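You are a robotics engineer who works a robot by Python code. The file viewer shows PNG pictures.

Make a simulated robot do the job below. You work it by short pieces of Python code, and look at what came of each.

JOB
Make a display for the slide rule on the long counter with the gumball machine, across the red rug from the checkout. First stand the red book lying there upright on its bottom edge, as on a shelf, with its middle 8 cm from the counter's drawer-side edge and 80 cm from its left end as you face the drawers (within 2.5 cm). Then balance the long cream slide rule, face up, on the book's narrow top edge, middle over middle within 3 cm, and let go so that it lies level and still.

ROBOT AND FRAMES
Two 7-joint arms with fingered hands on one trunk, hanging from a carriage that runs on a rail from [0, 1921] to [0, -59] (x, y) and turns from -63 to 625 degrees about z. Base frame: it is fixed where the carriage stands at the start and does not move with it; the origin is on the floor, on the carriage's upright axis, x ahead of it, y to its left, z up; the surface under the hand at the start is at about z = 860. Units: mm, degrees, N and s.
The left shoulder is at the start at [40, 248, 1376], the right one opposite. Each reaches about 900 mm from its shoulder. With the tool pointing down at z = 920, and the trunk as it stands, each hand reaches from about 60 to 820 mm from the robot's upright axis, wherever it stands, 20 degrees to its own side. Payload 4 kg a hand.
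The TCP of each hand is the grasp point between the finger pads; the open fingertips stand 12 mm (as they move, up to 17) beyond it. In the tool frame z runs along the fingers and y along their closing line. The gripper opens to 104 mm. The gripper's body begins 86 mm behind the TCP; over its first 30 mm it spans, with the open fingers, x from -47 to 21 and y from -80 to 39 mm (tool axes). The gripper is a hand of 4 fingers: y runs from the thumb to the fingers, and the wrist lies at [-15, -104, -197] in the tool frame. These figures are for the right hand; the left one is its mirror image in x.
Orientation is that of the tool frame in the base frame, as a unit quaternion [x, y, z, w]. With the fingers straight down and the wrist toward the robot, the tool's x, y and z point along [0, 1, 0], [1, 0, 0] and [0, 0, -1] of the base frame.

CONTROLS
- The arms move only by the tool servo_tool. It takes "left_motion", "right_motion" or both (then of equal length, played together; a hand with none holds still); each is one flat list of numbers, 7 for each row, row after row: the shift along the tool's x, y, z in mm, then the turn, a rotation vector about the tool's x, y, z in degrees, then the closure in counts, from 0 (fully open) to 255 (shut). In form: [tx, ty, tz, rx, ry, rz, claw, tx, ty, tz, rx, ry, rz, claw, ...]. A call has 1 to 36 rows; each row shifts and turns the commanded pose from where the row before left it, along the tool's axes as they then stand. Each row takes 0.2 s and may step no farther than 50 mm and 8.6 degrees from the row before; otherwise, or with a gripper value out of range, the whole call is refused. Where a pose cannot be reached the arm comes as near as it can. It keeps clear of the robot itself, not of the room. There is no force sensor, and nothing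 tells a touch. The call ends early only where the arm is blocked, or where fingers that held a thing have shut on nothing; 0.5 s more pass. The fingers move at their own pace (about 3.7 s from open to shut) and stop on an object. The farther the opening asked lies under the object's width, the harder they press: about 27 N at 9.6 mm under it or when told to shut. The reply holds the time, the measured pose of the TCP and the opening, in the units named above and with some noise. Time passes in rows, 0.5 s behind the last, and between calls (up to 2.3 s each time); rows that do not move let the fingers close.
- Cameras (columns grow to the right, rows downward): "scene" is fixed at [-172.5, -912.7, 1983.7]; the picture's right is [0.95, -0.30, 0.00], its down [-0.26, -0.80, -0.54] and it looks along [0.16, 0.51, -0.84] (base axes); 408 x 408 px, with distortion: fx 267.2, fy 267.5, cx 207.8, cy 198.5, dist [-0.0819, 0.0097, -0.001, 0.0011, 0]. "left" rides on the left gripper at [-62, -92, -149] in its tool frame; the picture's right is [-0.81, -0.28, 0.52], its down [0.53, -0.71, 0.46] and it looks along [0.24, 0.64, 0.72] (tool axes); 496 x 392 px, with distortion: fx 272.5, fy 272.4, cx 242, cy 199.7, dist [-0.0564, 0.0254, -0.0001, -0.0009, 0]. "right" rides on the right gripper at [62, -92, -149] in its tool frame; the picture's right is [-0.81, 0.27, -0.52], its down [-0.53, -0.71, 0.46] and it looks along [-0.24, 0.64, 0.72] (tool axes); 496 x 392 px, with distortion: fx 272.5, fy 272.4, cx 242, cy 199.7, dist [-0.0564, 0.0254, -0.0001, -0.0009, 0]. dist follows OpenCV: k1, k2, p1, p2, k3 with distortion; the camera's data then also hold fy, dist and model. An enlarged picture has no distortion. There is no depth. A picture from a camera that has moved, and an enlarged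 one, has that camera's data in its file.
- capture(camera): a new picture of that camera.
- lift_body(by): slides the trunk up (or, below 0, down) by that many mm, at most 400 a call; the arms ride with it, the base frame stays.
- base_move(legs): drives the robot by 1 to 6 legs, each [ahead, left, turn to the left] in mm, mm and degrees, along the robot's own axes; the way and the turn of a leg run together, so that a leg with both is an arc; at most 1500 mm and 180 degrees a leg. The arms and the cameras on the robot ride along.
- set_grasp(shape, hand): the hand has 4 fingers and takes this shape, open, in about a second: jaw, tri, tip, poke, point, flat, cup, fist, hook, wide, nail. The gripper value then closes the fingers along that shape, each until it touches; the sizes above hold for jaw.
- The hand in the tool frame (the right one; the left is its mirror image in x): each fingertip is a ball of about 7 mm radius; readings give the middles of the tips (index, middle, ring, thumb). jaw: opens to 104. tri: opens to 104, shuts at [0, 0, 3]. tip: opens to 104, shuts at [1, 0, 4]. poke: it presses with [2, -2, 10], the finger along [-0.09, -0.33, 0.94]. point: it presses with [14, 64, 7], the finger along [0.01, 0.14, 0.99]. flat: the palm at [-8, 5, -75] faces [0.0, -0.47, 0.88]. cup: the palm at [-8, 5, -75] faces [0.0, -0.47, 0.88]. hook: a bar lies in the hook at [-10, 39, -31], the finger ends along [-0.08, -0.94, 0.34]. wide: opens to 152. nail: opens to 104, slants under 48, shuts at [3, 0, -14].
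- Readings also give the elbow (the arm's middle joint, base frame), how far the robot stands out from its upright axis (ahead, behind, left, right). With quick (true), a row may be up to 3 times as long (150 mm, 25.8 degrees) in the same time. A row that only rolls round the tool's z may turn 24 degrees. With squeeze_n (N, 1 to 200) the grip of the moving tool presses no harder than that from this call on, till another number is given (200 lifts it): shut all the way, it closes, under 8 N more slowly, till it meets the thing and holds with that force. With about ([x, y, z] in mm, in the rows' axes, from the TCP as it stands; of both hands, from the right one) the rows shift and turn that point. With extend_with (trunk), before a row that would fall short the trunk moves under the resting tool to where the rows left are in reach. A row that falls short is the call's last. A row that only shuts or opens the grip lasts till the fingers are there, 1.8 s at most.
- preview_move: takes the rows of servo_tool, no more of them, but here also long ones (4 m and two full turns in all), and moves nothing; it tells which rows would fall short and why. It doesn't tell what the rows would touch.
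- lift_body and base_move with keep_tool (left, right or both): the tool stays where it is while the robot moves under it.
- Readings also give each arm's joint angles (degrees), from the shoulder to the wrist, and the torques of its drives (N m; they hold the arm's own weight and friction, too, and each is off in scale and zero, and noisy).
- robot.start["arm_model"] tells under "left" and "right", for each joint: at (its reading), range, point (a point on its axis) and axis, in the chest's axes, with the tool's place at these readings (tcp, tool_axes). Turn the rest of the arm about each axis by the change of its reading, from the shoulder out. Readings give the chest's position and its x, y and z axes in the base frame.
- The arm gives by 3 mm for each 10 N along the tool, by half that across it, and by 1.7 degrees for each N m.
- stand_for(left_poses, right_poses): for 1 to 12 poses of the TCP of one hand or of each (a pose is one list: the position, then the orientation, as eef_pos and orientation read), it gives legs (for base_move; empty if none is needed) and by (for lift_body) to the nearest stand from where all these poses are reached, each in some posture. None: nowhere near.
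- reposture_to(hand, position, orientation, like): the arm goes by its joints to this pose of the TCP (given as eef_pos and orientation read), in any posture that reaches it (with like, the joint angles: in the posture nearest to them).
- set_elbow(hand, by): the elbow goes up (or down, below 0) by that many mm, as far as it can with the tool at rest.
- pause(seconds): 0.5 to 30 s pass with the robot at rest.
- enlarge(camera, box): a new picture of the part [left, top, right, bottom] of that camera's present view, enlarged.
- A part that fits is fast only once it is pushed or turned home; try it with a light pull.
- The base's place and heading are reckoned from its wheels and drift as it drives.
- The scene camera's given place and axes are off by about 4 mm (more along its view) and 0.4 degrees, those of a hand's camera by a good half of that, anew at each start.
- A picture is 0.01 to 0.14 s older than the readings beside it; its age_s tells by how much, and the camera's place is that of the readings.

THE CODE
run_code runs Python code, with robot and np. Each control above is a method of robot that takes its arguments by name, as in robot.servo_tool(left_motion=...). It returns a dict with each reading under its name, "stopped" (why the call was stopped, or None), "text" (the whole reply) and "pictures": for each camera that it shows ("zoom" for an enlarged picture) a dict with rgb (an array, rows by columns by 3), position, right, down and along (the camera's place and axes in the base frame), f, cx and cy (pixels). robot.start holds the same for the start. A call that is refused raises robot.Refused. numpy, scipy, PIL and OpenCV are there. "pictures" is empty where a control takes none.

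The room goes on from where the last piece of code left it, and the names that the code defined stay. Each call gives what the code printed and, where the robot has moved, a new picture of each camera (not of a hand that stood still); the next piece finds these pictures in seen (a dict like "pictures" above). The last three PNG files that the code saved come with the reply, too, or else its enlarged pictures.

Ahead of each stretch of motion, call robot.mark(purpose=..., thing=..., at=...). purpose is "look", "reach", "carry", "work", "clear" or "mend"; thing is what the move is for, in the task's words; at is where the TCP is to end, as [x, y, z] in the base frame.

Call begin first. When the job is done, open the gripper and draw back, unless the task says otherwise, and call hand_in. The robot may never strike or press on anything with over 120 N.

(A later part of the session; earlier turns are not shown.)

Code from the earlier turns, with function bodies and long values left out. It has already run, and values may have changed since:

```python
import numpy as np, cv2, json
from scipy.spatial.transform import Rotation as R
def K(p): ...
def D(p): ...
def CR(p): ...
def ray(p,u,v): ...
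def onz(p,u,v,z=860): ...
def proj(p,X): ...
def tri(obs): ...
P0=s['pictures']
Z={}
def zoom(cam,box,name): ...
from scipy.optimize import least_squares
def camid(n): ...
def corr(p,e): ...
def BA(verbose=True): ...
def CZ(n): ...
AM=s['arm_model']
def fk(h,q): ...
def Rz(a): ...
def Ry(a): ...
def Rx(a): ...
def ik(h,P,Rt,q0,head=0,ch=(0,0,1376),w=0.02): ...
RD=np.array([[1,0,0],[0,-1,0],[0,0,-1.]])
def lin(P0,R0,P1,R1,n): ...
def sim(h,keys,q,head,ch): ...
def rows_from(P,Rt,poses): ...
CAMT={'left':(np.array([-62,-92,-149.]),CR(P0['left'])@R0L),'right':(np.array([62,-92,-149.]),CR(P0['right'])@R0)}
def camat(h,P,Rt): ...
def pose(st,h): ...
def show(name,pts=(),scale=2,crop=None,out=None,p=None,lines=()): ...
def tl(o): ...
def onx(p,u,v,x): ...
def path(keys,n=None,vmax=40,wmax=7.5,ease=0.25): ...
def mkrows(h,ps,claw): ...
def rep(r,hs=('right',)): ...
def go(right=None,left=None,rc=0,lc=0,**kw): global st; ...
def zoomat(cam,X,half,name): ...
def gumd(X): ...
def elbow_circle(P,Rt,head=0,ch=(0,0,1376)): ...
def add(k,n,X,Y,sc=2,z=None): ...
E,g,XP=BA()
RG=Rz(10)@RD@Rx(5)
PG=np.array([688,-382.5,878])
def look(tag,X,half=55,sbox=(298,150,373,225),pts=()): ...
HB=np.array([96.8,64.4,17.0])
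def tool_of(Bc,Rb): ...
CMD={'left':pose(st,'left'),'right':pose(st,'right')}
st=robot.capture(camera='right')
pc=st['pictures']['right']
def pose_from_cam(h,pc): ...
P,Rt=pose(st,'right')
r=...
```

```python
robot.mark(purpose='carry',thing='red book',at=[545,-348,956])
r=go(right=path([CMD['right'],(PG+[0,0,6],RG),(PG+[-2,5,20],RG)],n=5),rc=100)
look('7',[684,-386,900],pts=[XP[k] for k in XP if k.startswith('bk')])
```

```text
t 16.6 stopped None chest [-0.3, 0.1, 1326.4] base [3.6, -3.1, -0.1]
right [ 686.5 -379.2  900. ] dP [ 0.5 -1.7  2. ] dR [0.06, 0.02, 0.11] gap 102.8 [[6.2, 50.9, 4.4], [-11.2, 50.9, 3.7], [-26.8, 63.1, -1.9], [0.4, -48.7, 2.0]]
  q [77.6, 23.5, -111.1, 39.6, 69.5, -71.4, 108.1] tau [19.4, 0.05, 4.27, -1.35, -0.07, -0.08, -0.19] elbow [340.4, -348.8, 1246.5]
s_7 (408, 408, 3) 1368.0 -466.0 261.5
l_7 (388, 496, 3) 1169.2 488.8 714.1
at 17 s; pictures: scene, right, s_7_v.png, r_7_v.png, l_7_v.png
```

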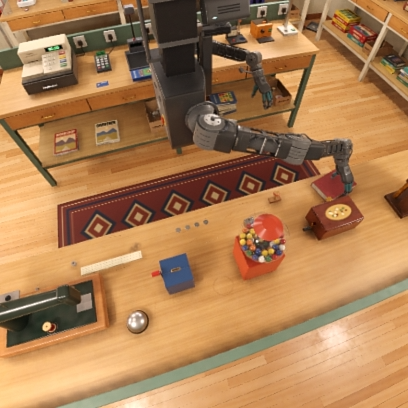

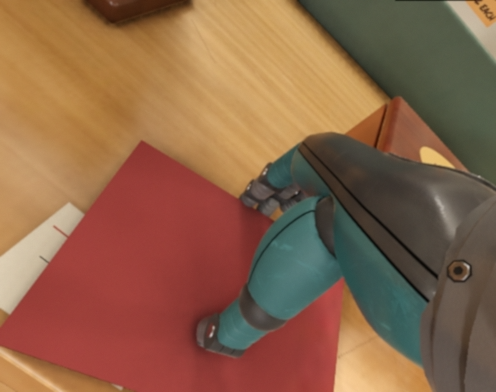

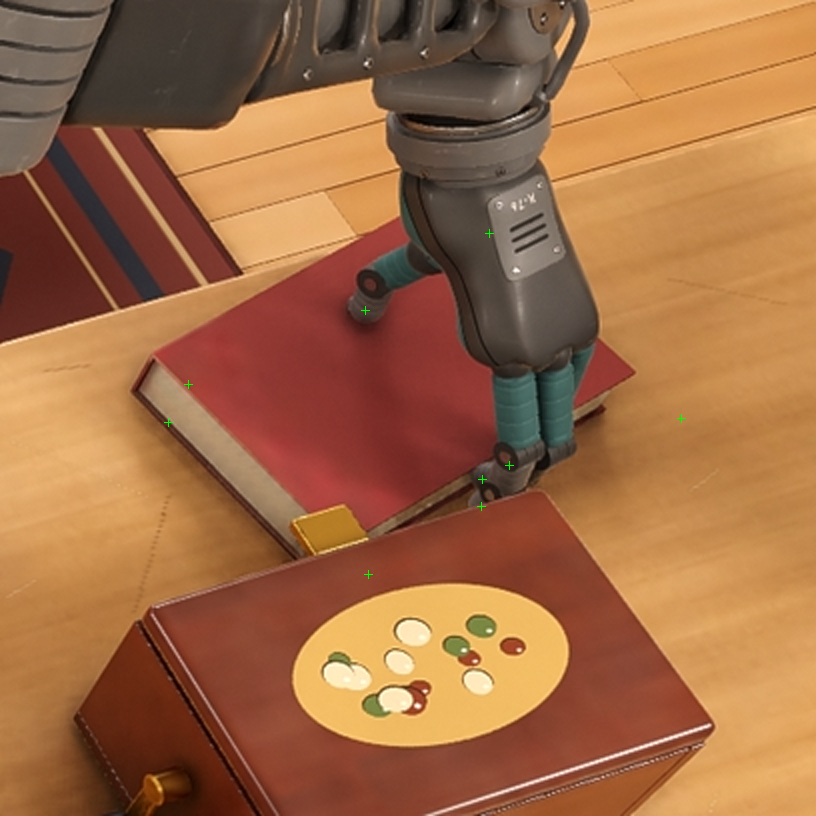

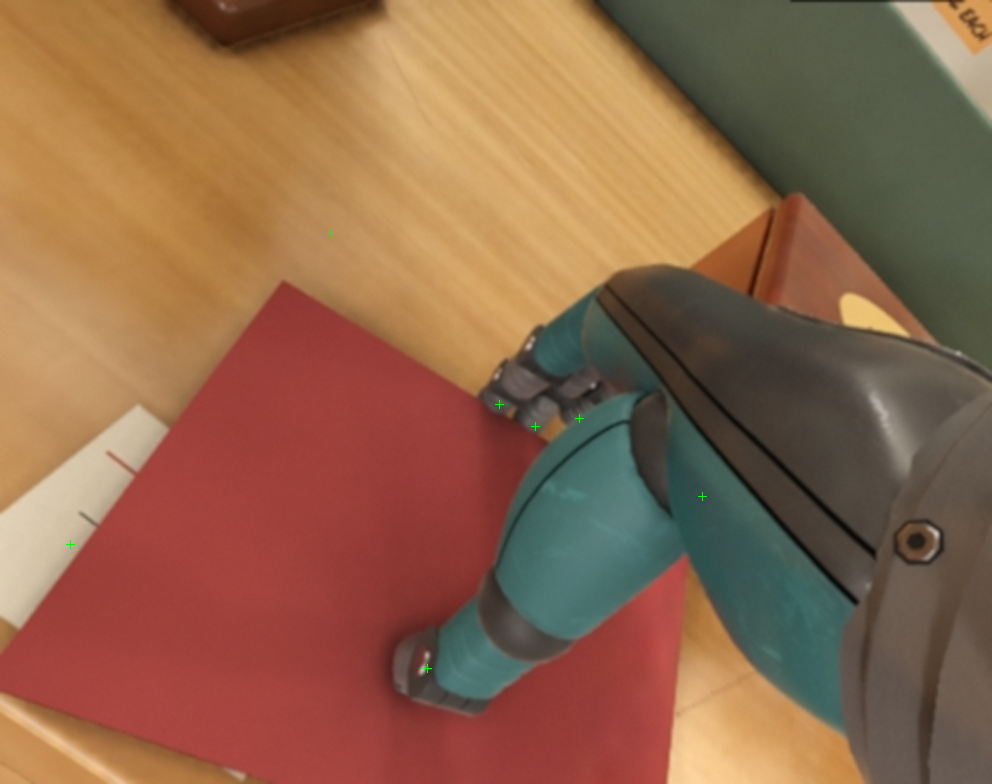

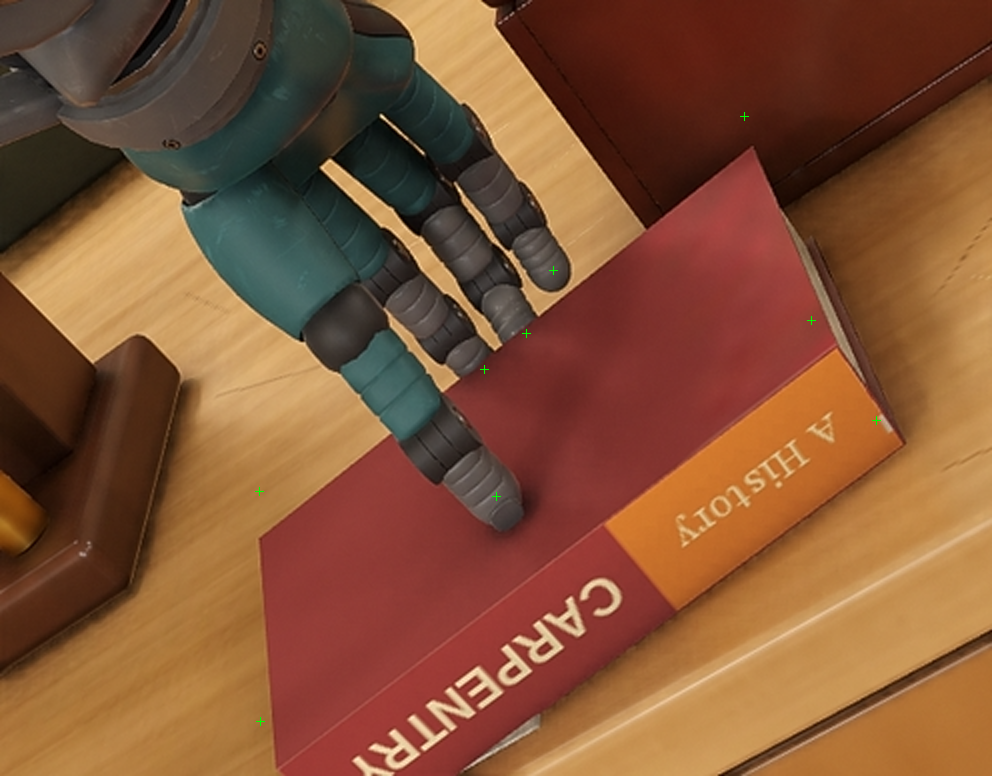

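```python
def px(X,Y,sc=2): return (X+.5)/sc-.5,(Y+.5)/sc-.5
a=tri([(CZ('s_7'),*px(154,355)),(CZ('l_7'),*px(839,345))]);c=tri([(CZ('s_7'),*px(635,372)),(CZ('l_7'),*px(259,539)),(CZ('r_7'),*px(283,281))]);d=tri([(CZ('s_7'),*px(369,530)),(CZ('l_7'),*px(752,147))])
print(a,c,d)
a,c,d=[onz(CZ('s_7'),*px(*uv),895) for uv in [(154,355),(635,372),(369,530)]];print(a,c,d,(a+c)/2,np.degrees(np.arctan2(*(c-d)[1::-1])),np.degrees(np.arctan2(*(c-a)[1::-1])+np.arctan2(128.7,193.6)))
print('paper',onz(CZ('r_3'),*px(150,404)),onz(CZ('r_7'),*px(139,406)))
def RT(y,z): y=np.array(y,float);z=np.array(z,float);return np.c_[np.cross(y,z),y,z]
R2=RT([0,0,-1],[1,0,0])  # second grip, in the book frame
B1=np.array([540,-300,877.7]);Y1=-60
keys=[CMD['right'],([680,-355,877],Rz(14)@RD@Rx(5)),([610,-325,877],Rz(-20)@RD@Rx(5)),(B1,Rz(Y1)@RD@Rx(5)),(B1+[0,0,50],Rz(Y1)@RD@Rx(5)),
 (B1+Rz(Y1)@[-150,0,30],Rz(Y1)@R2),(B1+Rz(Y1)@[-70,0,0],Rz(Y1)@R2),([540,-310,1000],Rz(-65)@Ry(50)@R2),([545,-348,1030],Rz(-90)@Ry(90)@R2),([545,-348,1100],Rz(-90)@Ry(90)@R2)]
keys=[(np.array(k[0],float),k[1]) for k in keys]
sim('right',keys,np.array(st['right_joint angles']),0,(0,0,1326))
for k in keys:
    cc,L=elbow_circle(*k,0,(0,0,1326));print(k[0],round(L),round(gumd(cc).min()))
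print(robot.preview_move(right_motion=mkrows('right',keys[1:],0))['text'])
```

```text
(array([ 570.5, -319. ,  894.7]), [0.68881578060187, 0.6888157806017251]) (array([ 787.1, -402. ,  895.9]), [0.09731251501502615, 0.8983985519365338, 0.9064320362794148]) (array([ 603.6, -444.1,  899. ]), [6.789394709600539, 6.789394709600972])
[ 571.2 -319.   895. ] [ 787.8 -401.5  895. ] [ 614.9 -440.6  895. ] [ 679.5 -360.2  895. ] 12.73176884969952 12.777013914730018
paper [ 801.6 -371.3  860. ] [ 795.5 -350.   860. ]
   [ 680. -355.  877.] [  76.3   23.  -112.2   42.7   67.7  -69.3  109.7] err 0.0 elb [ 338.2 -349.  1241.3] wr [ 644.4 -274.4 1082.6]
   [ 610. -325.  877.] [  76.1   24.9 -109.1   52.2   74.5  -87.6  143.6] err 0.0 elb [ 335.  -358.8 1242.4] wr [ 625.6 -238.3 1082.6]
   [ 540.  -300.   877.7] [  50.6   25.3  -55.8   57.1   49.9 -114.   171. ] err 8.8 elb [ 286.1 -364.2 1146.5] wr [ 613.1 -249.  1080.7]
   [ 540.  -300.   927.7] [  61.4   30.3  -70.5   59.4   66.7 -114.   171. ] err 23.3 elb [ 303.7 -387.  1194. ] wr [ 625.1 -257.2 1127.7]
   [ 465.  -170.1  907.7] [-31.2 -22.    0.5 106.1  12.   -1.4 171. ] err 159.8 elb [ -89.6 -127.1 1052.6] wr [ 238.6 -155.5  926.3]
   [ 505.  -239.4  877.7] [-19.2 -22.   11.6  98.5   9.7  -6.8 171. ] err 157.0 elb [ -31.1 -132.6 1029.7] wr [ 292.6 -206.4  910.2]
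   [ 540. -310. 1000.] [  44.   -22.    44.5   92.3  -40.1 -114.   171. ] err 149.5 elb [ 270.2 -146.8 1118.8] wr [ 526.  -369.7 1215.9]
   [ 545. -348. 1030.] [118.9  -5.3 143.  100.8 -90.  -73.7 171. ] err 83.6 elb [ 336.2 -236.7 1461.5] wr [ 457.5 -450.2 1208. ]
   [ 545. -348. 1100.] [120.5 -12.9 132.6 102.8 -90.  -86.9 171. ] err 94.1 elb [ 327.4 -198.1 1471.3] wr [ 456.9 -459.6 1273. ]
[ 686.  -377.5  898. ] 657 228
[ 680. -355.  877.] 652 222
[ 610. -325.  877.] 634 209
[ 540.  -300.   877.7] 617 183
[ 540.  -300.   927.7] 599 174
[ 465.  -170.1  907.7] 529 194
[ 505.  -239.4  877.7] 545 163
[ 540. -310. 1000.] 506 100
[ 545. -348. 1030.] 567 66
[ 545. -348. 1100.] 559 81
right hand would fall short: row 4, 5, 6, 7, 8, 9 (row 4: the arm would meet the robot's body; short by 14.0 mm and 0.0 degrees; another posture of the arm reaches the last pose; with extend_with the robot looks for a place from which the rows are in reach)
right fingertips at the last pose, as now bent (base frame): [[540.0, -300.0, 1093.0], [557.0, -299.0, 1095.0], [573.0, -285.0, 1101.0], [546.0, -395.0, 1096.0]]
at 17 s; pictures: scene
```

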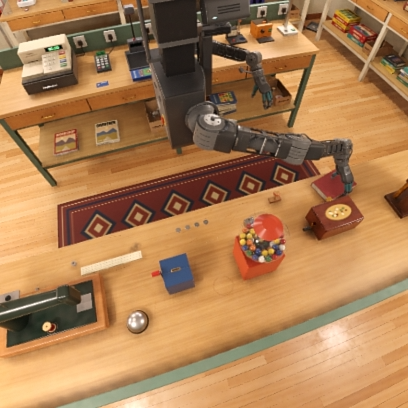

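```python
zc=861
c0=[onz(CZ('r_3'),*px(240,726),zc),onz(CZ('l_paper'),78,136,zc),onz(CZ('r_3'),*px(150,404),zc)]
print('card before',c0,np.linalg.norm(c0[1]-c0[0]),np.linalg.norm(c0[2]-c0[1]),(c0[0]+c0[2])/2,np.degrees(np.arctan2(*(c0[1]-c0[0])[1::-1])))
for n,uvs in [('r_4',[(264,710),(161,343)]),('r_6',[(273,726),(167,337)]),('r_7',[(139,406),(0,514)]),('r_3',[(150,404),(0,519)]),('l_6',[(524,700)]),('l_7',[(540,727)])]:
    print(n,[onz(CZ(n),*px(*uv),zc) for uv in uvs])
zoomat('left',[760,-300,865],42,'l_card')
zoom('right',[0,180,170,392],'r_card')
R2=RT([0,0,1],[1,0,0])
for Y1,bx,head,by,cz in [(-35,670,15,60,1276),(-35,630,0,0,1276),(-35,670,15,60,1300)]:
    B1=np.array([bx,-297,877.7]);ch=(0,by,cz);print('---',Y1,bx,head,by,cz)
    keys=[CMD['right'],([682,-358,877],Rz(13)@RD@Rx(5)),(B1,Rz(Y1)@RD@Rx(5)),(B1+[-15,25,50],Rz(Y1)@RD@Rx(5)),
     (B1+Rz(Y1)@[-135,45,20],Rz(Y1)@Ry(8)@R2),(B1+Rz(Y1)@[-70,10,0],Rz(Y1)@Ry(5)@R2),(B1+Rz(Y1)@[5,10,140],Rz(Y1)@Ry(55)@R2),(B1+Rz(Y1)@[60,10,175],Rz(Y1)@Ry(75)@R2),([545,-348,1030],Rz(-90)@Ry(95)@R2),([545,-348,1100],Rz(-90)@Ry(95)@R2)]
    keys=[(np.array(k[0],float),k[1]) for k in keys]
    q,e,_=ik('right',*keys[0],np.array(r['right_joint angles']),head,ch)
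    sim('right',keys,q,head,ch)
    print([(round(elbow_circle(*k,head,ch)[1]),round(gumd(elbow_circle(*k,head,ch)[0]).min())) for k in keys])
```

```text
card before [array([ 701.6, -306.7,  861. ]), array([ 801.6, -306.5,  861. ]), array([ 801.3, -371. ,  861. ])] 99.93081405940451 64.51225236091115 [ 751.5 -338.8  861. ] 0.13417080464197978
r_4 [array([ 700.9, -307.3,  861. ]), array([ 801.4, -372.4,  861. ])]
r_6 [array([ 701.2, -305.2,  861. ]), array([ 800.9, -371.1,  861. ])]
r_7 [array([ 795.2, -349.8,  861. ]), array([ 795.5, -303. ,  861. ])]
r_3 [array([ 801.3, -371. ,  861. ]), array([ 801.4, -313.7,  861. ])]
l_6 [array([ 698.3, -302.6,  861. ])]
l_7 [array([ 693.7, -287.2,  861. ])]
l_card (388, 496, 3) 1563.8 660.3 627.8
r_card (388, 496, 3) 483.9 468.1 35.9
--- -35 670 15 60 1276
   [ 682. -358.  877.] [  84.    59.7 -113.4   70.4   64.2  -72.3  114.7] err 0.0 elb [ 351.  -378.4 1244.1] wr [ 647.8 -276.8 1082.6]
   [ 670.  -297.   877.7] [  79.2   44.4 -106.8   51.2   82.3  -93.5  149.1] err 0.0 elb [ 394.2 -304.6 1220.1] wr [ 707.5 -217.3 1083.3]
   [ 655.  -272.   927.7] [  84.9   49.  -106.1   63.6   82.4  -99.7  155.2] err 0.0 elb [ 386.7 -327.  1246.7] wr [ 692.5 -192.3 1133.3]
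   [ 585.2 -182.7  897.7] [  26.2   40.3  -77.2   81.2  -66.9 -114.   117.6] err 50.2 elb [ 271.2 -318.  1039.7] wr [404.7 -74.7 821.8]
   [ 618.4 -248.7  877.7] [  26.2   41.2  -75.8   69.   -65.3 -109.1  128.9] err 0.0 elb [ 271.5 -322.5 1042.7] wr [ 441.3 -143.   790.9]
   [ 679.8 -291.7 1017.7] [ 37.7  72.3 -55.4 110.8  -2.  -82.8  98. ] err 0.0 elb [ 266.8 -437.5 1189.4] wr [ 508.4 -190.  1119.4]
   [ 724.9 -323.2 1052.7] [ 48.2  70.1 -48.   95.9  27.4 -76.8  75.1] err 0.0 elb [ 288.1 -427.7 1203.4] wr [ 591.8 -248.4 1216.2]
   [ 545. -348. 1030.] [  38.9   82.6  -41.8  110.    58.1 -109.4  125.5] err 0.0 elb [ 240.6 -462.9 1242. ] wr [ 530.  -261.2 1235.6]
   [ 545. -348. 1100.] [  88.    85.   -83.3  110.2   65.2 -114.   123.5] err 0.1 elb [ 242.5 -464.  1277.6] wr [ 529.9 -261.2 1305.6]
[(593, 194), (588, 189), (636, 279), (607, 266), (554, 177), (592, 174), (435, 114), (499, 152), (439, 102), (438, 119)]
--- -35 630 0 0 1276
   [ 682. -358.  877.] [  81.7   27.1 -111.6   50.1   68.1  -74.3  110.7] err 0.0 elb [ 337.1 -370.5 1221.3] wr [ 647.8 -276.8 1082.6]
   [ 630.  -297.   877.7] [  78.1   17.1 -105.    39.4   80.4  -97.   149.5] err 0.0 elb [ 350.4 -315.6 1202.7] wr [ 667.5 -217.3 1083.3]
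   [ 615.  -272.   927.7] [  83.2   22.1 -103.6   53.5   82.1 -102.8  157. ] err 0.0 elb [ 348.9 -342.5 1232.1] wr [ 652.5 -192.3 1133.3]
   [ 545.2 -182.7  897.7] [  37.7   20.   -93.4   71.5  -66.  -114.   114.3] err 45.8 elb [ 231.6 -330.3 1025.4] wr [364.7 -74.7 821.8]
   [ 578.4 -248.7  877.7] [  37.9   21.8  -92.3   60.9  -65.  -109.3  125. ] err 0.0 elb [ 231.  -340.5 1028.5] wr [ 401.3 -143.   790.9]
   [ 639.8 -291.7 1017.7] [ 52.5  45.8 -68.8 105.2  -8.2 -89.6  90.1] err 0.0 elb [ 242.7 -460.8 1134.6] wr [ 468.4 -190.  1119.4]
   [ 684.9 -323.2 1052.7] [ 60.8  43.6 -58.9  91.7  19.3 -85.   73.3] err 0.0 elb [ 268.7 -453.  1166.3] wr [ 551.8 -248.4 1216.2]
   [ 545. -348. 1030.] [  75.1   52.   -76.9   97.7   56.7 -114.   128.7] err 0.0 elb [ 257.8 -485.5 1225.5] wr [ 530.  -261.2 1235.6]
   [ 545. -348. 1100.] [  94.    52.8  -90.7   97.8   68.6 -114.   129.4] err 0.0 elb [ 260.2 -488.1 1291.1] wr [ 530.  -261.2 1305.6]
[(641, 201), (639, 200), (657, 256), (631, 239), (585, 160), (614, 150), (460, 82), (515, 115), (492, 94), (491, 115)]
--- -35 670 15 60 1300
   [ 682. -358.  877.] [  81.4   57.7 -114.1   67.5   64.6  -69.5  115.5] err 0.0 elb [ 356.3 -370.1 1258.2] wr [ 647.8 -276.8 1082.6]
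   [ 670.  -297.   877.7] [  76.6   42.1 -107.    47.3   82.7  -91.1  148.2] err 0.0 elb [ 396.3 -293.6 1231.1] wr [ 707.5 -217.3 1083.3]
   [ 655.  -272.   927.7] [  82.6   47.6 -106.6   61.3   82.5  -97.2  155. ] err 0.0 elb [ 389.2 -320.2 1260.3] wr [ 692.5 -192.3 1133.3]
   [ 585.2 -182.7  897.7] [  26.1   37.3  -78.4   75.2  -65.9 -114.   121.3] err 44.8 elb [ 270.6 -303.3 1054.7] wr [404.7 -74.7 821.8]
   [ 618.4 -248.7  877.7] [  26.3   37.4  -77.    61.7  -64.3 -108.8  132.8] err 0.0 elb [ 271.9 -303.4 1055.6] wr [ 441.3 -143.   790.9]
   [ 679.8 -291.7 1017.7] [ 37.1  71.  -57.7 108.7  -4.1 -81.8 100.5] err 0.0 elb [ 268.6 -433.9 1206.1] wr [ 508.4 -190.  1119.4]
   [ 724.9 -323.2 1052.7] [ 47.3  69.9 -50.3  95.1  26.1 -74.6  77.6] err 0.0 elb [ 287.5 -427.  1223.6] wr [ 591.8 -248.4 1216.2]
   [ 545. -348. 1030.] [  38.1   82.2  -44.4  109.4   57.  -106.6  126.9] err 0.0 elb [ 241.2 -462.2 1262. ] wr [ 530.  -261.2 1235.6]
   [ 545. -348. 1100.] [  51.1   83.7  -47.9  110.4   61.1 -114.   123.4] err 0.0 elb [ 242.  -463.5 1279.5] wr [ 529.9 -261.2 1305.6]
[(600, 203), (596, 202), (644, 294), (613, 276), (573, 192), (612, 195), (444, 118), (502, 156), (442, 105), (437, 122)]
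at 17 s; pictures: l_card.png, r_card.png
```

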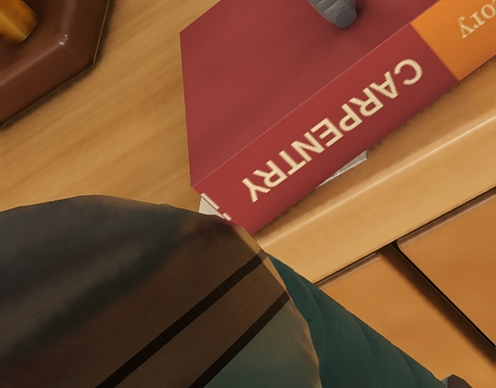

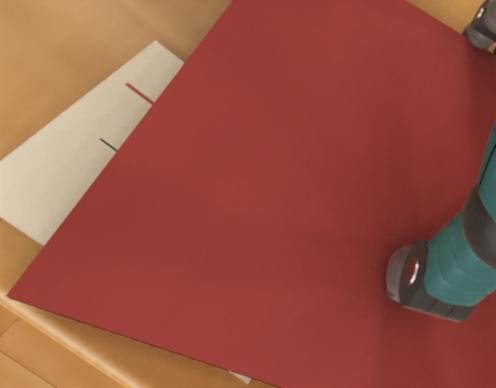

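```python
Z['s_0']=P0['scene'];print(onz(CZ('s_0'),0,116),onz(CZ('s_0'),319,50))
for Y1,bx,head,by,cz in [(-35,675,15,170,1230),(-35,675,20,200,1200),(-30,675,15,200,1230)]:
    B1=np.array([bx,-297,877.7]);ch=(0,by,cz);print('---',Y1,bx,head,by,cz)
    keys=[CMD['right'],([682,-358,877],Rz(13)@RD@Rx(5)),(B1,Rz(Y1)@RD@Rx(5)),(B1+[-15,25,50],Rz(Y1)@RD@Rx(5)),
     (B1+Rz(Y1)@[-125,15,5],Rz(Y1)@Ry(10)@R2),(B1+Rz(Y1)@[-70,10,0],Rz(Y1)@Ry(5)@R2),(B1+Rz(Y1)@[5,10,140],Rz(Y1)@Ry(55)@R2),(B1+Rz(Y1)@[60,10,175],Rz(Y1)@Ry(75)@R2),([545,-348,1030],Rz(-90)@Ry(95)@R2),([545,-348,1100],Rz(-90)@Ry(95)@R2)]
    keys=[(np.array(k[0],float),k[1]) for k in keys]
    q,e,_=ik('right',*keys[0],np.array(r['right_joint angles']),head,ch)
    sim('right',keys,q,head,ch)
    print([(round(elbow_circle(*k,head,ch)[1]),round(gumd(elbow_circle(*k,head,ch)[0]).min())) for k in keys])
```

```text
[-1095.2   848.8   860. ] [1347.9  859.1  860. ]
--- -35 675 15 170 1230
   [ 682. -358.  877.] [  86.8   68.1 -111.2   64.4   65.5  -69.6   99.5] err 0.0 elb [ 320.  -301.8 1210.8] wr [ 647.8 -276.8 1082.6]
   [ 675.  -297.   877.7] [  82.8   51.8 -106.9   45.9   79.9  -93.3  135.8] err 0.0 elb [ 377.4 -231.3 1193. ] wr [ 712.5 -217.3 1083.3]
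   [ 660.  -272.   927.7] [  89.3   57.6 -106.5   59.8   78.7 -100.5  141.9] err 0.0 elb [ 361.5 -257.6 1219. ] wr [ 697.5 -192.3 1133.3]
   [ 581.2 -213.   882.7] [  34.2   61.9  -91.    92.5  -52.2 -114.   131.3] err 25.9 elb [ 270.5 -295.9 1080.8] wr [ 398.6 -103.5  814.2]
   [ 623.4 -248.7  877.7] [  35.4   58.3  -90.2   78.2  -52.7 -109.4  137.8] err 0.0 elb [ 280.  -281.2 1069.7] wr [ 446.3 -143.   790.9]
   [ 684.8 -291.7 1017.7] [ 55.6  88.6 -72.3 108.6   7.1 -67.4  99.8] err 0.0 elb [ 221.5 -362.8 1216.7] wr [ 513.4 -190.  1119.4]
   [ 729.9 -323.2 1052.7] [ 65.6  81.2 -64.4  88.1  40.1 -64.7  66.4] err 0.0 elb [ 257.6 -345.7 1210.4] wr [ 596.8 -248.4 1216.2]
   [ 545. -348. 1030.] [  64.7   94.4  -65.3  102.3   62.  -101.3  110.5] err 0.0 elb [ 195.  -372.  1240.5] wr [ 530.  -261.2 1235.6]
   [ 545. -348. 1100.] [  69.6   93.1  -59.   100.9   61.7 -110.9  104.7] err 0.0 elb [ 200.5 -370.2 1241.8] wr [ 530.  -261.2 1305.6]
[(614, 246), (605, 238), (647, 327), (617, 305), (512, 192), (564, 208), (445, 158), (529, 201), (472, 155), (478, 167)]
--- -35 675 20 200 1200
   [ 682. -358.  877.] [  88.1   79.7 -107.6   67.5   63.6  -71.4   94.5] err 0.0 elb [ 311.1 -285.2 1187.9] wr [ 647.8 -276.8 1082.6]
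   [ 675.  -297.   877.7] [  85.2   64.7 -105.    52.8   77.   -95.6  134.1] err 0.0 elb [ 372.8 -227.3 1178.4] wr [ 712.5 -217.3 1083.3]
   [ 660.  -272.   927.7] [  91.6   69.8 -103.7   64.7   75.  -103.6  138.8] err 0.0 elb [ 354.9 -248.2 1196.5] wr [ 697.5 -192.3 1133.3]
   [ 581.2 -213.   882.7] [  16.    72.9  -72.4  100.1  -53.2 -113.   132.5] err 2.1 elb [ 266.1 -288.3 1083.9] wr [ 398.6 -103.5  814.1]
   [ 623.4 -248.7  877.7] [  18.4   69.2  -71.6   86.1  -54.8 -108.   138. ] err 0.0 elb [ 273.5 -276.5 1068. ] wr [ 446.3 -143.   790.9]
   [ 684.8 -291.7 1017.7] [ 31.6 104.4 -53.3 111.   12.7 -60.6 107.6] err 0.0 elb [ 218.7 -325.5 1258.3] wr [ 513.4 -190.  1119.4]
   [ 729.9 -323.2 1052.7] [ 36.5  93.7 -36.9  88.7  47.8 -60.4  64.1] err 0.0 elb [ 251.  -318.7 1216.5] wr [ 596.8 -248.4 1216.2]
   [ 545. -348. 1030.] [ 39.8 110.9 -48.3 101.7  73.8 -90.2 108.4] err 0.0 elb [ 187.  -327.4 1285.7] wr [ 530.  -261.2 1235.6]
   [ 545. -348. 1100.] [ 40.6 111.5 -39.2  99.2  75.4 -98.8 102.8] err 0.0 elb [ 183.4 -326.3 1292.2] wr [ 530.  -261.2 1305.6]
[(608, 256), (597, 247), (633, 324), (604, 307), (482, 200), (536, 213), (434, 178), (527, 218), (475, 179), (485, 190)]
--- -30 675 15 200 1230
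   [ 682. -358.  877.] [  86.    68.4 -111.1   60.    67.   -67.1   95.3] err 0.0 elb [ 318.3 -273.2 1208.9] wr [ 647.8 -276.8 1082.6]
   [ 675.  -297.   877.7] [  83.    54.1 -108.    45.6   78.2  -90.   129.3] err 0.0 elb [ 370.5 -212.1 1194.5] wr [ 705.4 -214.3 1083.3]
   [ 660.  -272.   927.7] [  90.    60.2 -107.6   59.9   76.2  -97.5  135.1] err 0.0 elb [ 352.2 -239.2 1220.8] wr [ 690.4 -189.3 1133.3]
   [ 574.2 -221.5  882.7] [  46.8   66.6 -110.7   92.8  -47.4 -114.   142.6] err 0.1 elb [ 279.  -278.9 1115.9] wr [ 382.8 -128.3  814.1]
   [ 619.4 -253.3  877.7] [  46.4   61.7 -109.3   77.5  -46.2 -110.   149. ] err 0.0 elb [ 291.9 -260.5 1099. ] wr [ 433.8 -163.5  790.9]
   [ 684.3 -290.8 1017.7] [ 71.7  93.4 -89.6 107.    6.1 -56.2  99.2] err 0.0 elb [ 197.7 -341.3 1226.7] wr [ 504.7 -204.5 1119.4]
   [ 732.  -318.3 1052.7] [ 80.2  84.2 -81.3  85.2  46.  -55.9  60.1] err 0.0 elb [ 246.4 -322.1 1223.9] wr [ 592.8 -255.4 1216.2]
   [ 545. -348. 1030.] [ 81.1  95.5 -81.   99.1  60.2 -99.8 105.9] err 0.0 elb [ 187.  -344.3 1235. ] wr [ 530.  -261.2 1235.6]
   [ 545. -348. 1100.] [  85.9   94.2  -74.7   97.7   59.7 -109.2  100.1] err 0.0 elb [ 193.4 -342.5 1237.7] wr [ 529.9 -261.2 1305.6]
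[(626, 273), (616, 264), (647, 339), (616, 316), (511, 203), (566, 220), (452, 173), (540, 217), (486, 179), (492, 189)]
at 17 s; pictures: none, as the robot has not moved
```

```python
rng=np.random.default_rng(0)
def allik(h,P,Rt,head,ch,n=30):
    rg=np.array(AM[h]['range']);out=[]
    for i in range(n):
        q,e,pts=ik(h,P,Rt,rg[:,0]+(rg[:,1]-rg[:,0])*rng.uniform(.1,.9,7),head,ch)
        if e<1: out.append((q,pts[3],np.minimum(q-rg[:,0],rg[:,1]-q).min()))
    out.sort(key=lambda o:-o[2]);res=[]
    for o in out:
        if all(np.abs(o[0]-k[0]).max()>15 for k in res): res.append(o)
    for q,e,m in res[:7]: print('   ',q,'elb',e,'margin %.0f'%m)
    return res
B1=np.array([675,-297,877.7]);Y1=-35
for h,head,by,cz in [('right',15,170,1230),('right',10,200,1180),('left',-60,100,1276)]:
    for nm,RR in [('under',R2),('over',RT([0,0,-1],[1,0,0]))]:
        print(h,head,by,cz,nm);allik(h,B1+Rz(Y1)@[-70,10,0],Rz(Y1)@Ry(5)@RR,head,(0,by,cz))
```

```text
right 15 170 1230 under
    [ -7.6  29.9  -7.7  78.2  74.1  72.3 -49.1] elb [ 137.1 -214.   945.1] margin 43
    [  -7.6   29.9   -7.7   78.2 -105.9  -72.3  130.9] elb [ 137.  -214.1  945.1] margin 41
    [ -6.3  10.6  14.6  78.2  45.9  56.7 -39.1] elb [ 115.1 -125.8  911.1] margin 34
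    [ -1.7  -1.1  28.8  78.2  23.5  50.1 -27.3] elb [122.  -63.5 904.7] margin 22
    [  9.   52.8 -49.9  78.2 106.5  96.4 -48.9] elb [ 217.7 -281.7 1021. ] margin 19
    [ 14.2  55.  -58.5  78.2 -68.7 -99.7 132.2] elb [ 232.2 -284.6 1033. ] margin 15
    [  7.1 -12.4  46.5  78.2  -5.5  48.   -9.9] elb [149.2   2.4 913.4] margin 11
right 15 170 1230 over
    [ 56.9  78.5 -90.8 108.3  18.4 -67.3 -70.7] elb [ 260.  -340.3 1178.1] margin 36
    [ 22.5  75.9 -52.1 108.3  15.3 -69.4 -78.3] elb [ 237.7 -343.1 1142.6] margin 36
    [  -8.1   45.7   -2.2  108.3    0.4  -73.7 -110.1] elb [ 161.3 -283.5 1000.6] margin 36
    [  77.2   77.6 -113.4  108.3   19.9  -66.   -66.6] elb [ 272.2 -336.  1196.6] margin 34
    [ 10.4 -13.4  37.3 108.3 155.1  60.2   9.2] elb [167.1  16.8 919.7] margin 9
    [ -62.3  121.4   12.9  108.3 -153.3   57.3  136. ] elb [ 336.7 -279.9 1284.7] margin 4
    [  71.4   78.1 -106.9  108.3 -160.5   66.4  112.1] elb [ 268.5 -337.5 1191. ] margin 3
right 10 200 1180 under
    [ -5.7  27.8  -2.6  84.2  70.8  61.3 -51.5] elb [ 110.6 -185.3  890.8] margin 51
    [  -4.7   35.1  -10.8   84.2 -100.3  -67.9  126.6] elb [ 122.1 -215.5  909.8] margin 45
    [  2.   48.5 -30.2  84.2  95.7  81.2 -54. ] elb [ 157.  -261.   954.7] margin 34
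    [ -2.8   7.5  18.1  84.2  39.7  45.6 -38. ] elb [104.8 -86.4 858.5] margin 30
    [  6.4  52.6 -38.6  84.2 -79.  -85.7 126.7] elb [ 171.9 -271.7  971.6] margin 29
    [ 12.1  56.1 -48.4  84.2 106.3  90.1 -52.3] elb [ 188.2 -279.5  988.8] margin 25
    [  0.9  -1.3  27.8  84.2  21.2  41.1 -26.9] elb [115.5 -39.1 855.7] margin 22
right 10 200 1180 over
    [ 64.9  78.  -90.8 108.6  24.  -67.  -80.3] elb [ 223.2 -328.6 1138.3] margin 35
    [ 48.8  77.5 -72.8 108.6  22.7 -68.2 -83.5] elb [ 215.5 -329.4 1121.9] margin 35
    [ 30.3  75.2 -51.7 108.6  20.6 -69.9 -88. ] elb [ 204.8 -328.4 1098.1] margin 35
    [ 17.4  71.3 -35.8 108.6  18.3 -71.6 -93. ] elb [ 193.9 -324.3 1072.1] margin 35
    [   0.5   47.4   -4.3  108.6    5.9  -76.6 -116.8] elb [ 155.7 -265.8  959.1] margin 35
    [  64.    78.   -89.8  108.6 -156.    67.    99.5] elb [ 222.8 -328.7 1137.5] margin 8
    [  23.5   73.5  -43.5  108.6 -160.4   70.7   89.6] elb [ 199.7 -326.8 1086. ] margin 4
left -60 100 1276 under
    [ 15.7  26.1 -41.9  59.1  73.3  75.8 -38.5] elb [394.5 162.3 993.1] margin 39
    [ 22.1  30.9 -57.4  59.2 -93.7 -82.5 140.3] elb [ 422.7  153.5 1012. ] margin 32
    [  13.2   23.3  -34.9   59.1 -113.2  -72.7  142.7] elb [379.5 164.  985. ] margin 29
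    [ 29.1  33.7 -72.2  59.1  97.5  88.6 -39.5] elb [ 443.6  139.7 1030.6] margin 26
    [ 29.6  33.8 -73.1  59.2 -81.8 -89.  140.5] elb [ 444.7  138.7 1031.8] margin 26
    [  7.8  -1.6  10.7  59.1  12.7  57.4 -17.4] elb [269.2 123.6 958.7] margin 21
    [ 41.7  34.7 -97.   59.1 -64.2 -97.9 143.3] elb [ 466.4  107.9 1061.5] margin 17
left -60 100 1276 over
    [ 40.   51.7 -69.3  96.7   7.3 -63.8 -91.6] elb [ 516.3  176.2 1112. ] margin 47
    [  23.2   44.5  -45.7   96.7    1.3  -64.7 -105.3] elb [ 477.1  194.1 1057.8] margin 47
    [ 56.5  53.5 -90.7  96.7  11.7 -62.2 -81.2] elb [ 535.8  153.9 1155.5] margin 47
    [  74.8   51.  -114.6   96.7   16.3  -59.6  -69.4] elb [ 545.5  120.8 1204.4] margin 32
    [  7.7 -13.9  15.5  96.7 156.8  52.7  10. ] elb [210.5  92.4 965.9] margin 7
    [  77.5   50.1 -118.3   96.7 -163.    59.1  112.6] elb [ 545.8  114.6 1212.4] margin 1
    [  5.2   5.9  -1.2  96.7 163.   59.2  31. ] elb [293.2 153.9 957.3] margin 1
at 17 s; pictures: none, as the robot has not moved
```

```python
robot.mark(purpose='mend',thing='red book',at=[682,-360,876])
r=go(right=[(CMD['right'][0]+[-2,8,6],CMD['right'][1]),(np.array([682,-361,904.]),Rz(12.8)@RD@Rx(5))],rc=0)
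st=robot.lift_body(by=-96,keep_tool='both');rep(st)
st=robot.base_move(legs=[[26,199,15]],keep_tool='both');rep(st,('right','left'));print(st['text'][-600:])
```

```text
t 17.6 stopped None chest [-0.6, 0.6, 1326.3] base [3.6, -3.1, -0.1]
right [ 680.  -361.9  903. ] dP [-2.  -0.9 -1. ] dR [-0.16, 0.0, -0.04] gap 151.2 [[5.8, 82.0, -13.7], [-11.4, 81.9, -11.5], [-27.0, 83.1, -15.4], [0.2, -82.7, -14.9]]
  q [79.0, 25.6, -111.6, 46.6, 67.6, -72.2, 110.5] tau [21.82, 0.99, 5.28, -2.66, -0.42, -0.01, -0.18] elbow [338.5, -360.8, 1256.7]
t 19.8 stopped None chest [-0.0, -1.2, 1229.3] base [3.6, -3.1, -0.1]
right [ 681.4 -360.3  903.3] dP [-0.6  0.7 -0.7] dR [-0.16, -0.0, 0.07] gap 151.2 [[5.3, 82.4, -13.7], [-11.0, 82.8, -13.7], [-26.7, 84.3, -16.9], [0.8, -83.1, -14.6]]
  q [89.9, 31.5, -112.3, 58.5, 70.3, -80.3, 110.3] tau [20.81, -0.15, 6.25, -2.88, -0.63, -0.04, -0.11] elbow [332.6, -395.7, 1219.1]
t 24.7 stopped None chest [0.0, 203.6, 1229.6] base [0.8, 200.0, 15.0]
right [ 679.8 -361.5  903. ] dP [-2.2 -0.5 -1. ] dR [-0.16, 0.0, -0.04] gap 151.2 [[5.3, 82.4, -13.7], [-11.0, 82.8, -13.7], [-26.7, 84.3, -16.9], [0.8, -83.1, -14.6]]
  q [92.8, 69.7, -115.9, 61.9, 68.1, -69.0, 94.2] tau [13.38, -0.34, 6.45, -2.58, -0.57, 0.09, -0.18] elbow [313.9, -274.6, 1221.0]
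left [ 468.6  181.1 1037.8] dP [ -1.    0.4 -45.8] dR [0.14, -0.21, -0.34] gap 103.8 [[-5.8, 58.0, 2.9], [11.5, 59.2, 4.8], [27.9, 59.5, 0.1], [-1.3, -59.5, 2.1]]
  q [75.4, 12.5, -73.0, 93.2, 84.2, -68.0, -13.5] tau [16.52, 0.1, 9.59, 2.09, 0.23, 0.78, -0.29] elbow [269.6, 576.2, 1155.7]
ion: [0.993, 0.111, -0.005, -0.042]
right_finger_gap: 151.2
right_shape: wide
right_fingertips: [[5.3, 82.4, -13.7], [-11.0, 82.8, -13.7], [-26.7, 84.3, -16.9], [0.8, -83.1, -14.6]]
right_joint angles: [92.8, 69.7, -115.9, 61.9, 68.1, -69.0, 94.2]
right_joint torques: [13.38, -0.34, 6.45, -2.58, -0.57, 0.09, -0.18]
right_elbow: [313.9, -274.6, 1221.0]
trunk travel left (down, up): [-431.0, 332.0]
robot x, y, heading: [0.8, 200.0, 15.0]
stands out: [596.0, 94.0, 357.0, 818.0]
chest position: [0.0, 203.6, 1229.6]
chest axes: [[0.9665, 0.2567, -0.0001], [-0.2567, 0.9665, 0.0], [0.0001, 0.0, 1.0]]
at 25 s; pictures: scene, right
```

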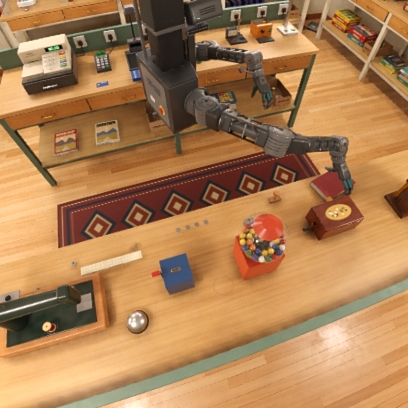

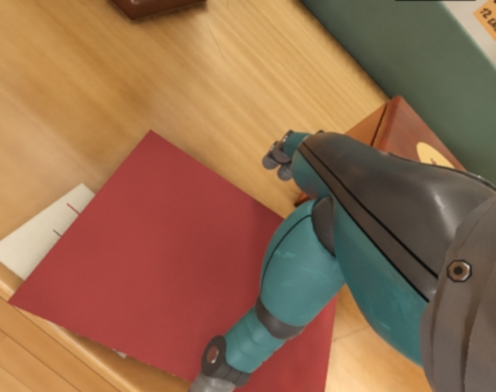

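```python
def corners(Bc,Rb,top=False):
    return [np.array(Bc)+Rb@(HB*[i,j,k]) for k in ((1,) if top else (1,-1)) for i,j in ((-1,1),(1,1),(1,-1),(-1,-1))]
BC=np.array([679.3,-360.3,877.7]);RB=Rz(12.8)
look('8',[684,-360,900],pts=corners(BC,RB))
```

```text
s_8 (408, 408, 3) 1368.0 -466.0 261.5
l_8 (388, 496, 3) 1171.3 497.8 688.5
at 25 s; pictures: s_8_v.png, r_8_v.png, l_8_v.png
```

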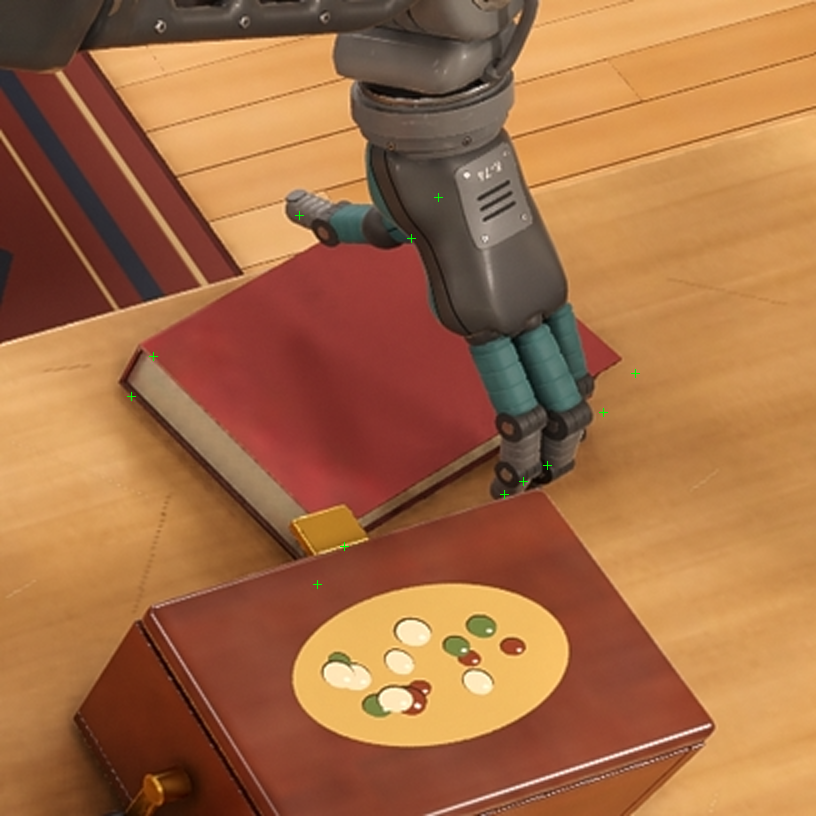

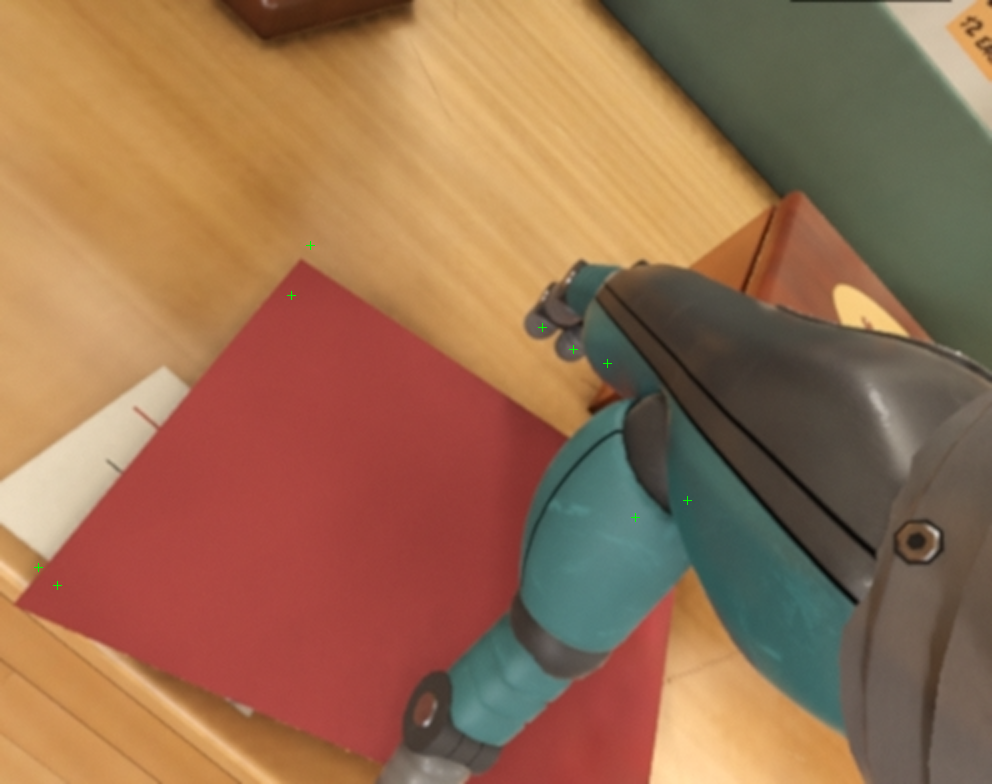

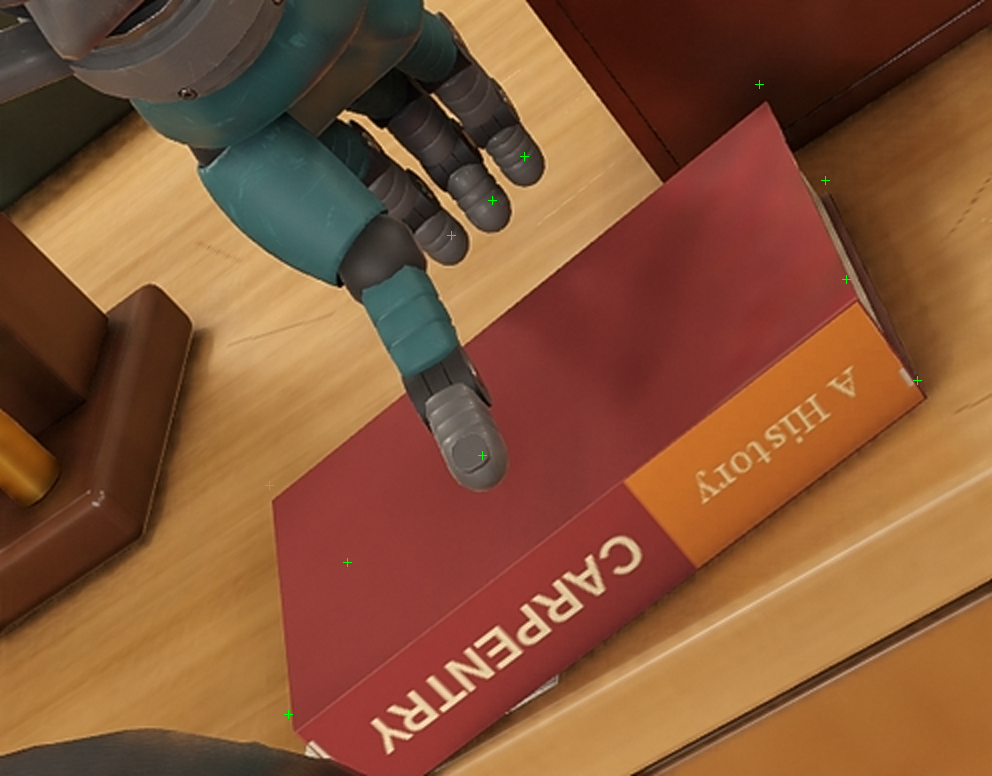

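```python
def fitbook(obs,x0,full=False):
    def un(x):
        if full: return x[:3],R.from_rotvec(np.radians(x[3:6])).as_matrix()@x0[1]
        return np.array([x[0],x[1],x0[0][2]]),Rz(x[2])@x0[1]
    def f(x):
        Bc,Rb=un(x);return np.concatenate([(proj(CZ(n),Bc+Rb@(HB*c))[0]-px(*uv))/Z[n]['f']*np.linalg.norm(Bc-Z[n]['position']) for n,c,uv in obs])
    o=least_squares(f,np.r_[x0[0],0,0,0] if full else np.r_[x0[0][:2],0]);Bc,Rb=un(o.x)
    print('book',Bc,'yaw(y axis)',np.round(np.degrees(np.arctan2(-Rb[0,1],Rb[1,1])),1),'up',np.round(-Rb[:,0],3).tolist(),'res mm',o.fun);return Bc,Rb
TS,BS,BF,TF=(-1,1,1),(1,1,1),(1,-1,1),(-1,-1,1);TSu,BSu,BFu,TFu=(-1,1,-1),(1,1,-1),(1,-1,-1),(-1,-1,-1)
BC,RB=fitbook([('s_8',TS,(141,346)),('s_8',BF,(622,359)),('s_8',TSu,(119,383)),('r_8',BS,(17,604)),('r_8',BF,(301,259)),('l_8',TS,(859,299)),('l_8',TF,(766,101)),('l_8',BF,(272,501)),('l_8',BS,(295,734)),('l_8',TSu,(926,397))],(BC,RB))
def card(n,c_in,c_other,z=861):
    a=onz(CZ(n),*px(*c_in),z);b=onz(CZ(n),*px(*c_other),z);v=(b-a)/np.linalg.norm(b-a);u=np.array([v[1],-v[0],0])
    print('card centre',a+32.3*v-50*u,'yaw',np.round(np.degrees(np.arctan2(u[1],u[0])),1))
card('r_8',(164,366),(0,483));print(onz(CZ('r_8'),*px(248,717),861))
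```

```text
book [ 676.9 -352.1  877.7] yaw(y axis) 12.8 up [-0.975, -0.222, -0.0] res mm [-0.6 -1.1 -0.7  1.  -0.5  0.7 -2.2 -0.2 -0.5  0.4 -1.6 -2.  -0.2 -2.1 -0.1 -1.  -1.3 -1.1  0.  -0.9]
card centre [ 742.7 -312.3  861. ] yaw 1.0
[ 692.5 -280.2  861. ]
at 25 s; pictures: none, as the robot has not moved
```

```python
CMD={'left':pose(st,'left'),'right':pose(st,'right')}
GT=(np.array([4,3,-0.7]),RD@Rx(2))
PG,RG=tool_of(BC,RB)
B1=np.array([676,-298.5,877.7]);Y1=-32
p1=path([CMD['right'],(PG,RG)],n=3)
p2=path([(PG,RG),tool_of(B1,Rz(Y1))],n=11)
print(robot.preview_move(right_motion=mkrows('right',p1+p2,0))['text'])
robot.mark(purpose='reach',thing='red book',at=PG.tolist())
r=go(right=p1+[(PG,RG)],rc=[0,0,0,62])
if 122<r['right_finger_gap']<142 and not r['stopped']:
    robot.mark(purpose='work',thing='red book',at=p2[-1][0].tolist())
    r=go(right=p2,rc=62)
look('9',[670,-310,900],half=65,sbox=(290,140,375,225),pts=corners(B1,Rz(Y1)))
```

```text
every row is in reach
right fingertips at the last pose, as now bent (base frame): [[642.0, -371.0, 888.0], [627.0, -362.0, 888.0], [613.0, -355.0, 891.0], [726.0, -228.0, 895.0]]
t 26.7 stopped None chest [0.3, 203.2, 1229.6] base [0.8, 200.1, 15.0]
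right [ 682.  -348.4  879. ] dP [ 1.9 -0.1  2. ] dR [-0.03, -0.11, -0.2] gap 131.3 [[5.5, 72.2, -4.8], [-11.3, 71.1, -3.6], [-26.9, 71.5, -6.4], [-0.2, -73.1, -6.7]]
  q [89.9, 67.7, -116.8, 63.2, 64.7, -67.8, 100.4] tau [12.87, 0.02, 6.08, -1.35, 0.0, 0.2, -0.22] elbow [320.7, -269.5, 1216.3]
t 29.4 stopped None chest [0.5, 203.1, 1229.5] base [0.8, 200.1, 15.0]
right [ 681.  -299.4  880. ] dP [ 0.  -1.3  3. ] dR [0.08, 0.19, 0.21] gap 127.7 [[6.7, 70.1, -5.5], [-10.8, 70.0, -2.9], [-27.2, 70.2, -5.8], [1.3, -73.0, -6.0]]
  q [83.3, 48.3, -112.8, 36.7, 81.4, -90.8, 127.4] tau [15.25, 0.15, 4.3, -1.94, 0.56, -0.06, -0.19] elbow [387.8, -181.9, 1191.7]
s_9 (408, 408, 3) 1206.7 -373.8 278.4
l_9 (388, 496, 3) 993.7 445.3 576.7
at 29 s; pictures: scene, right, s_9_v.png, r_9_v.png, l_9_v.png
```

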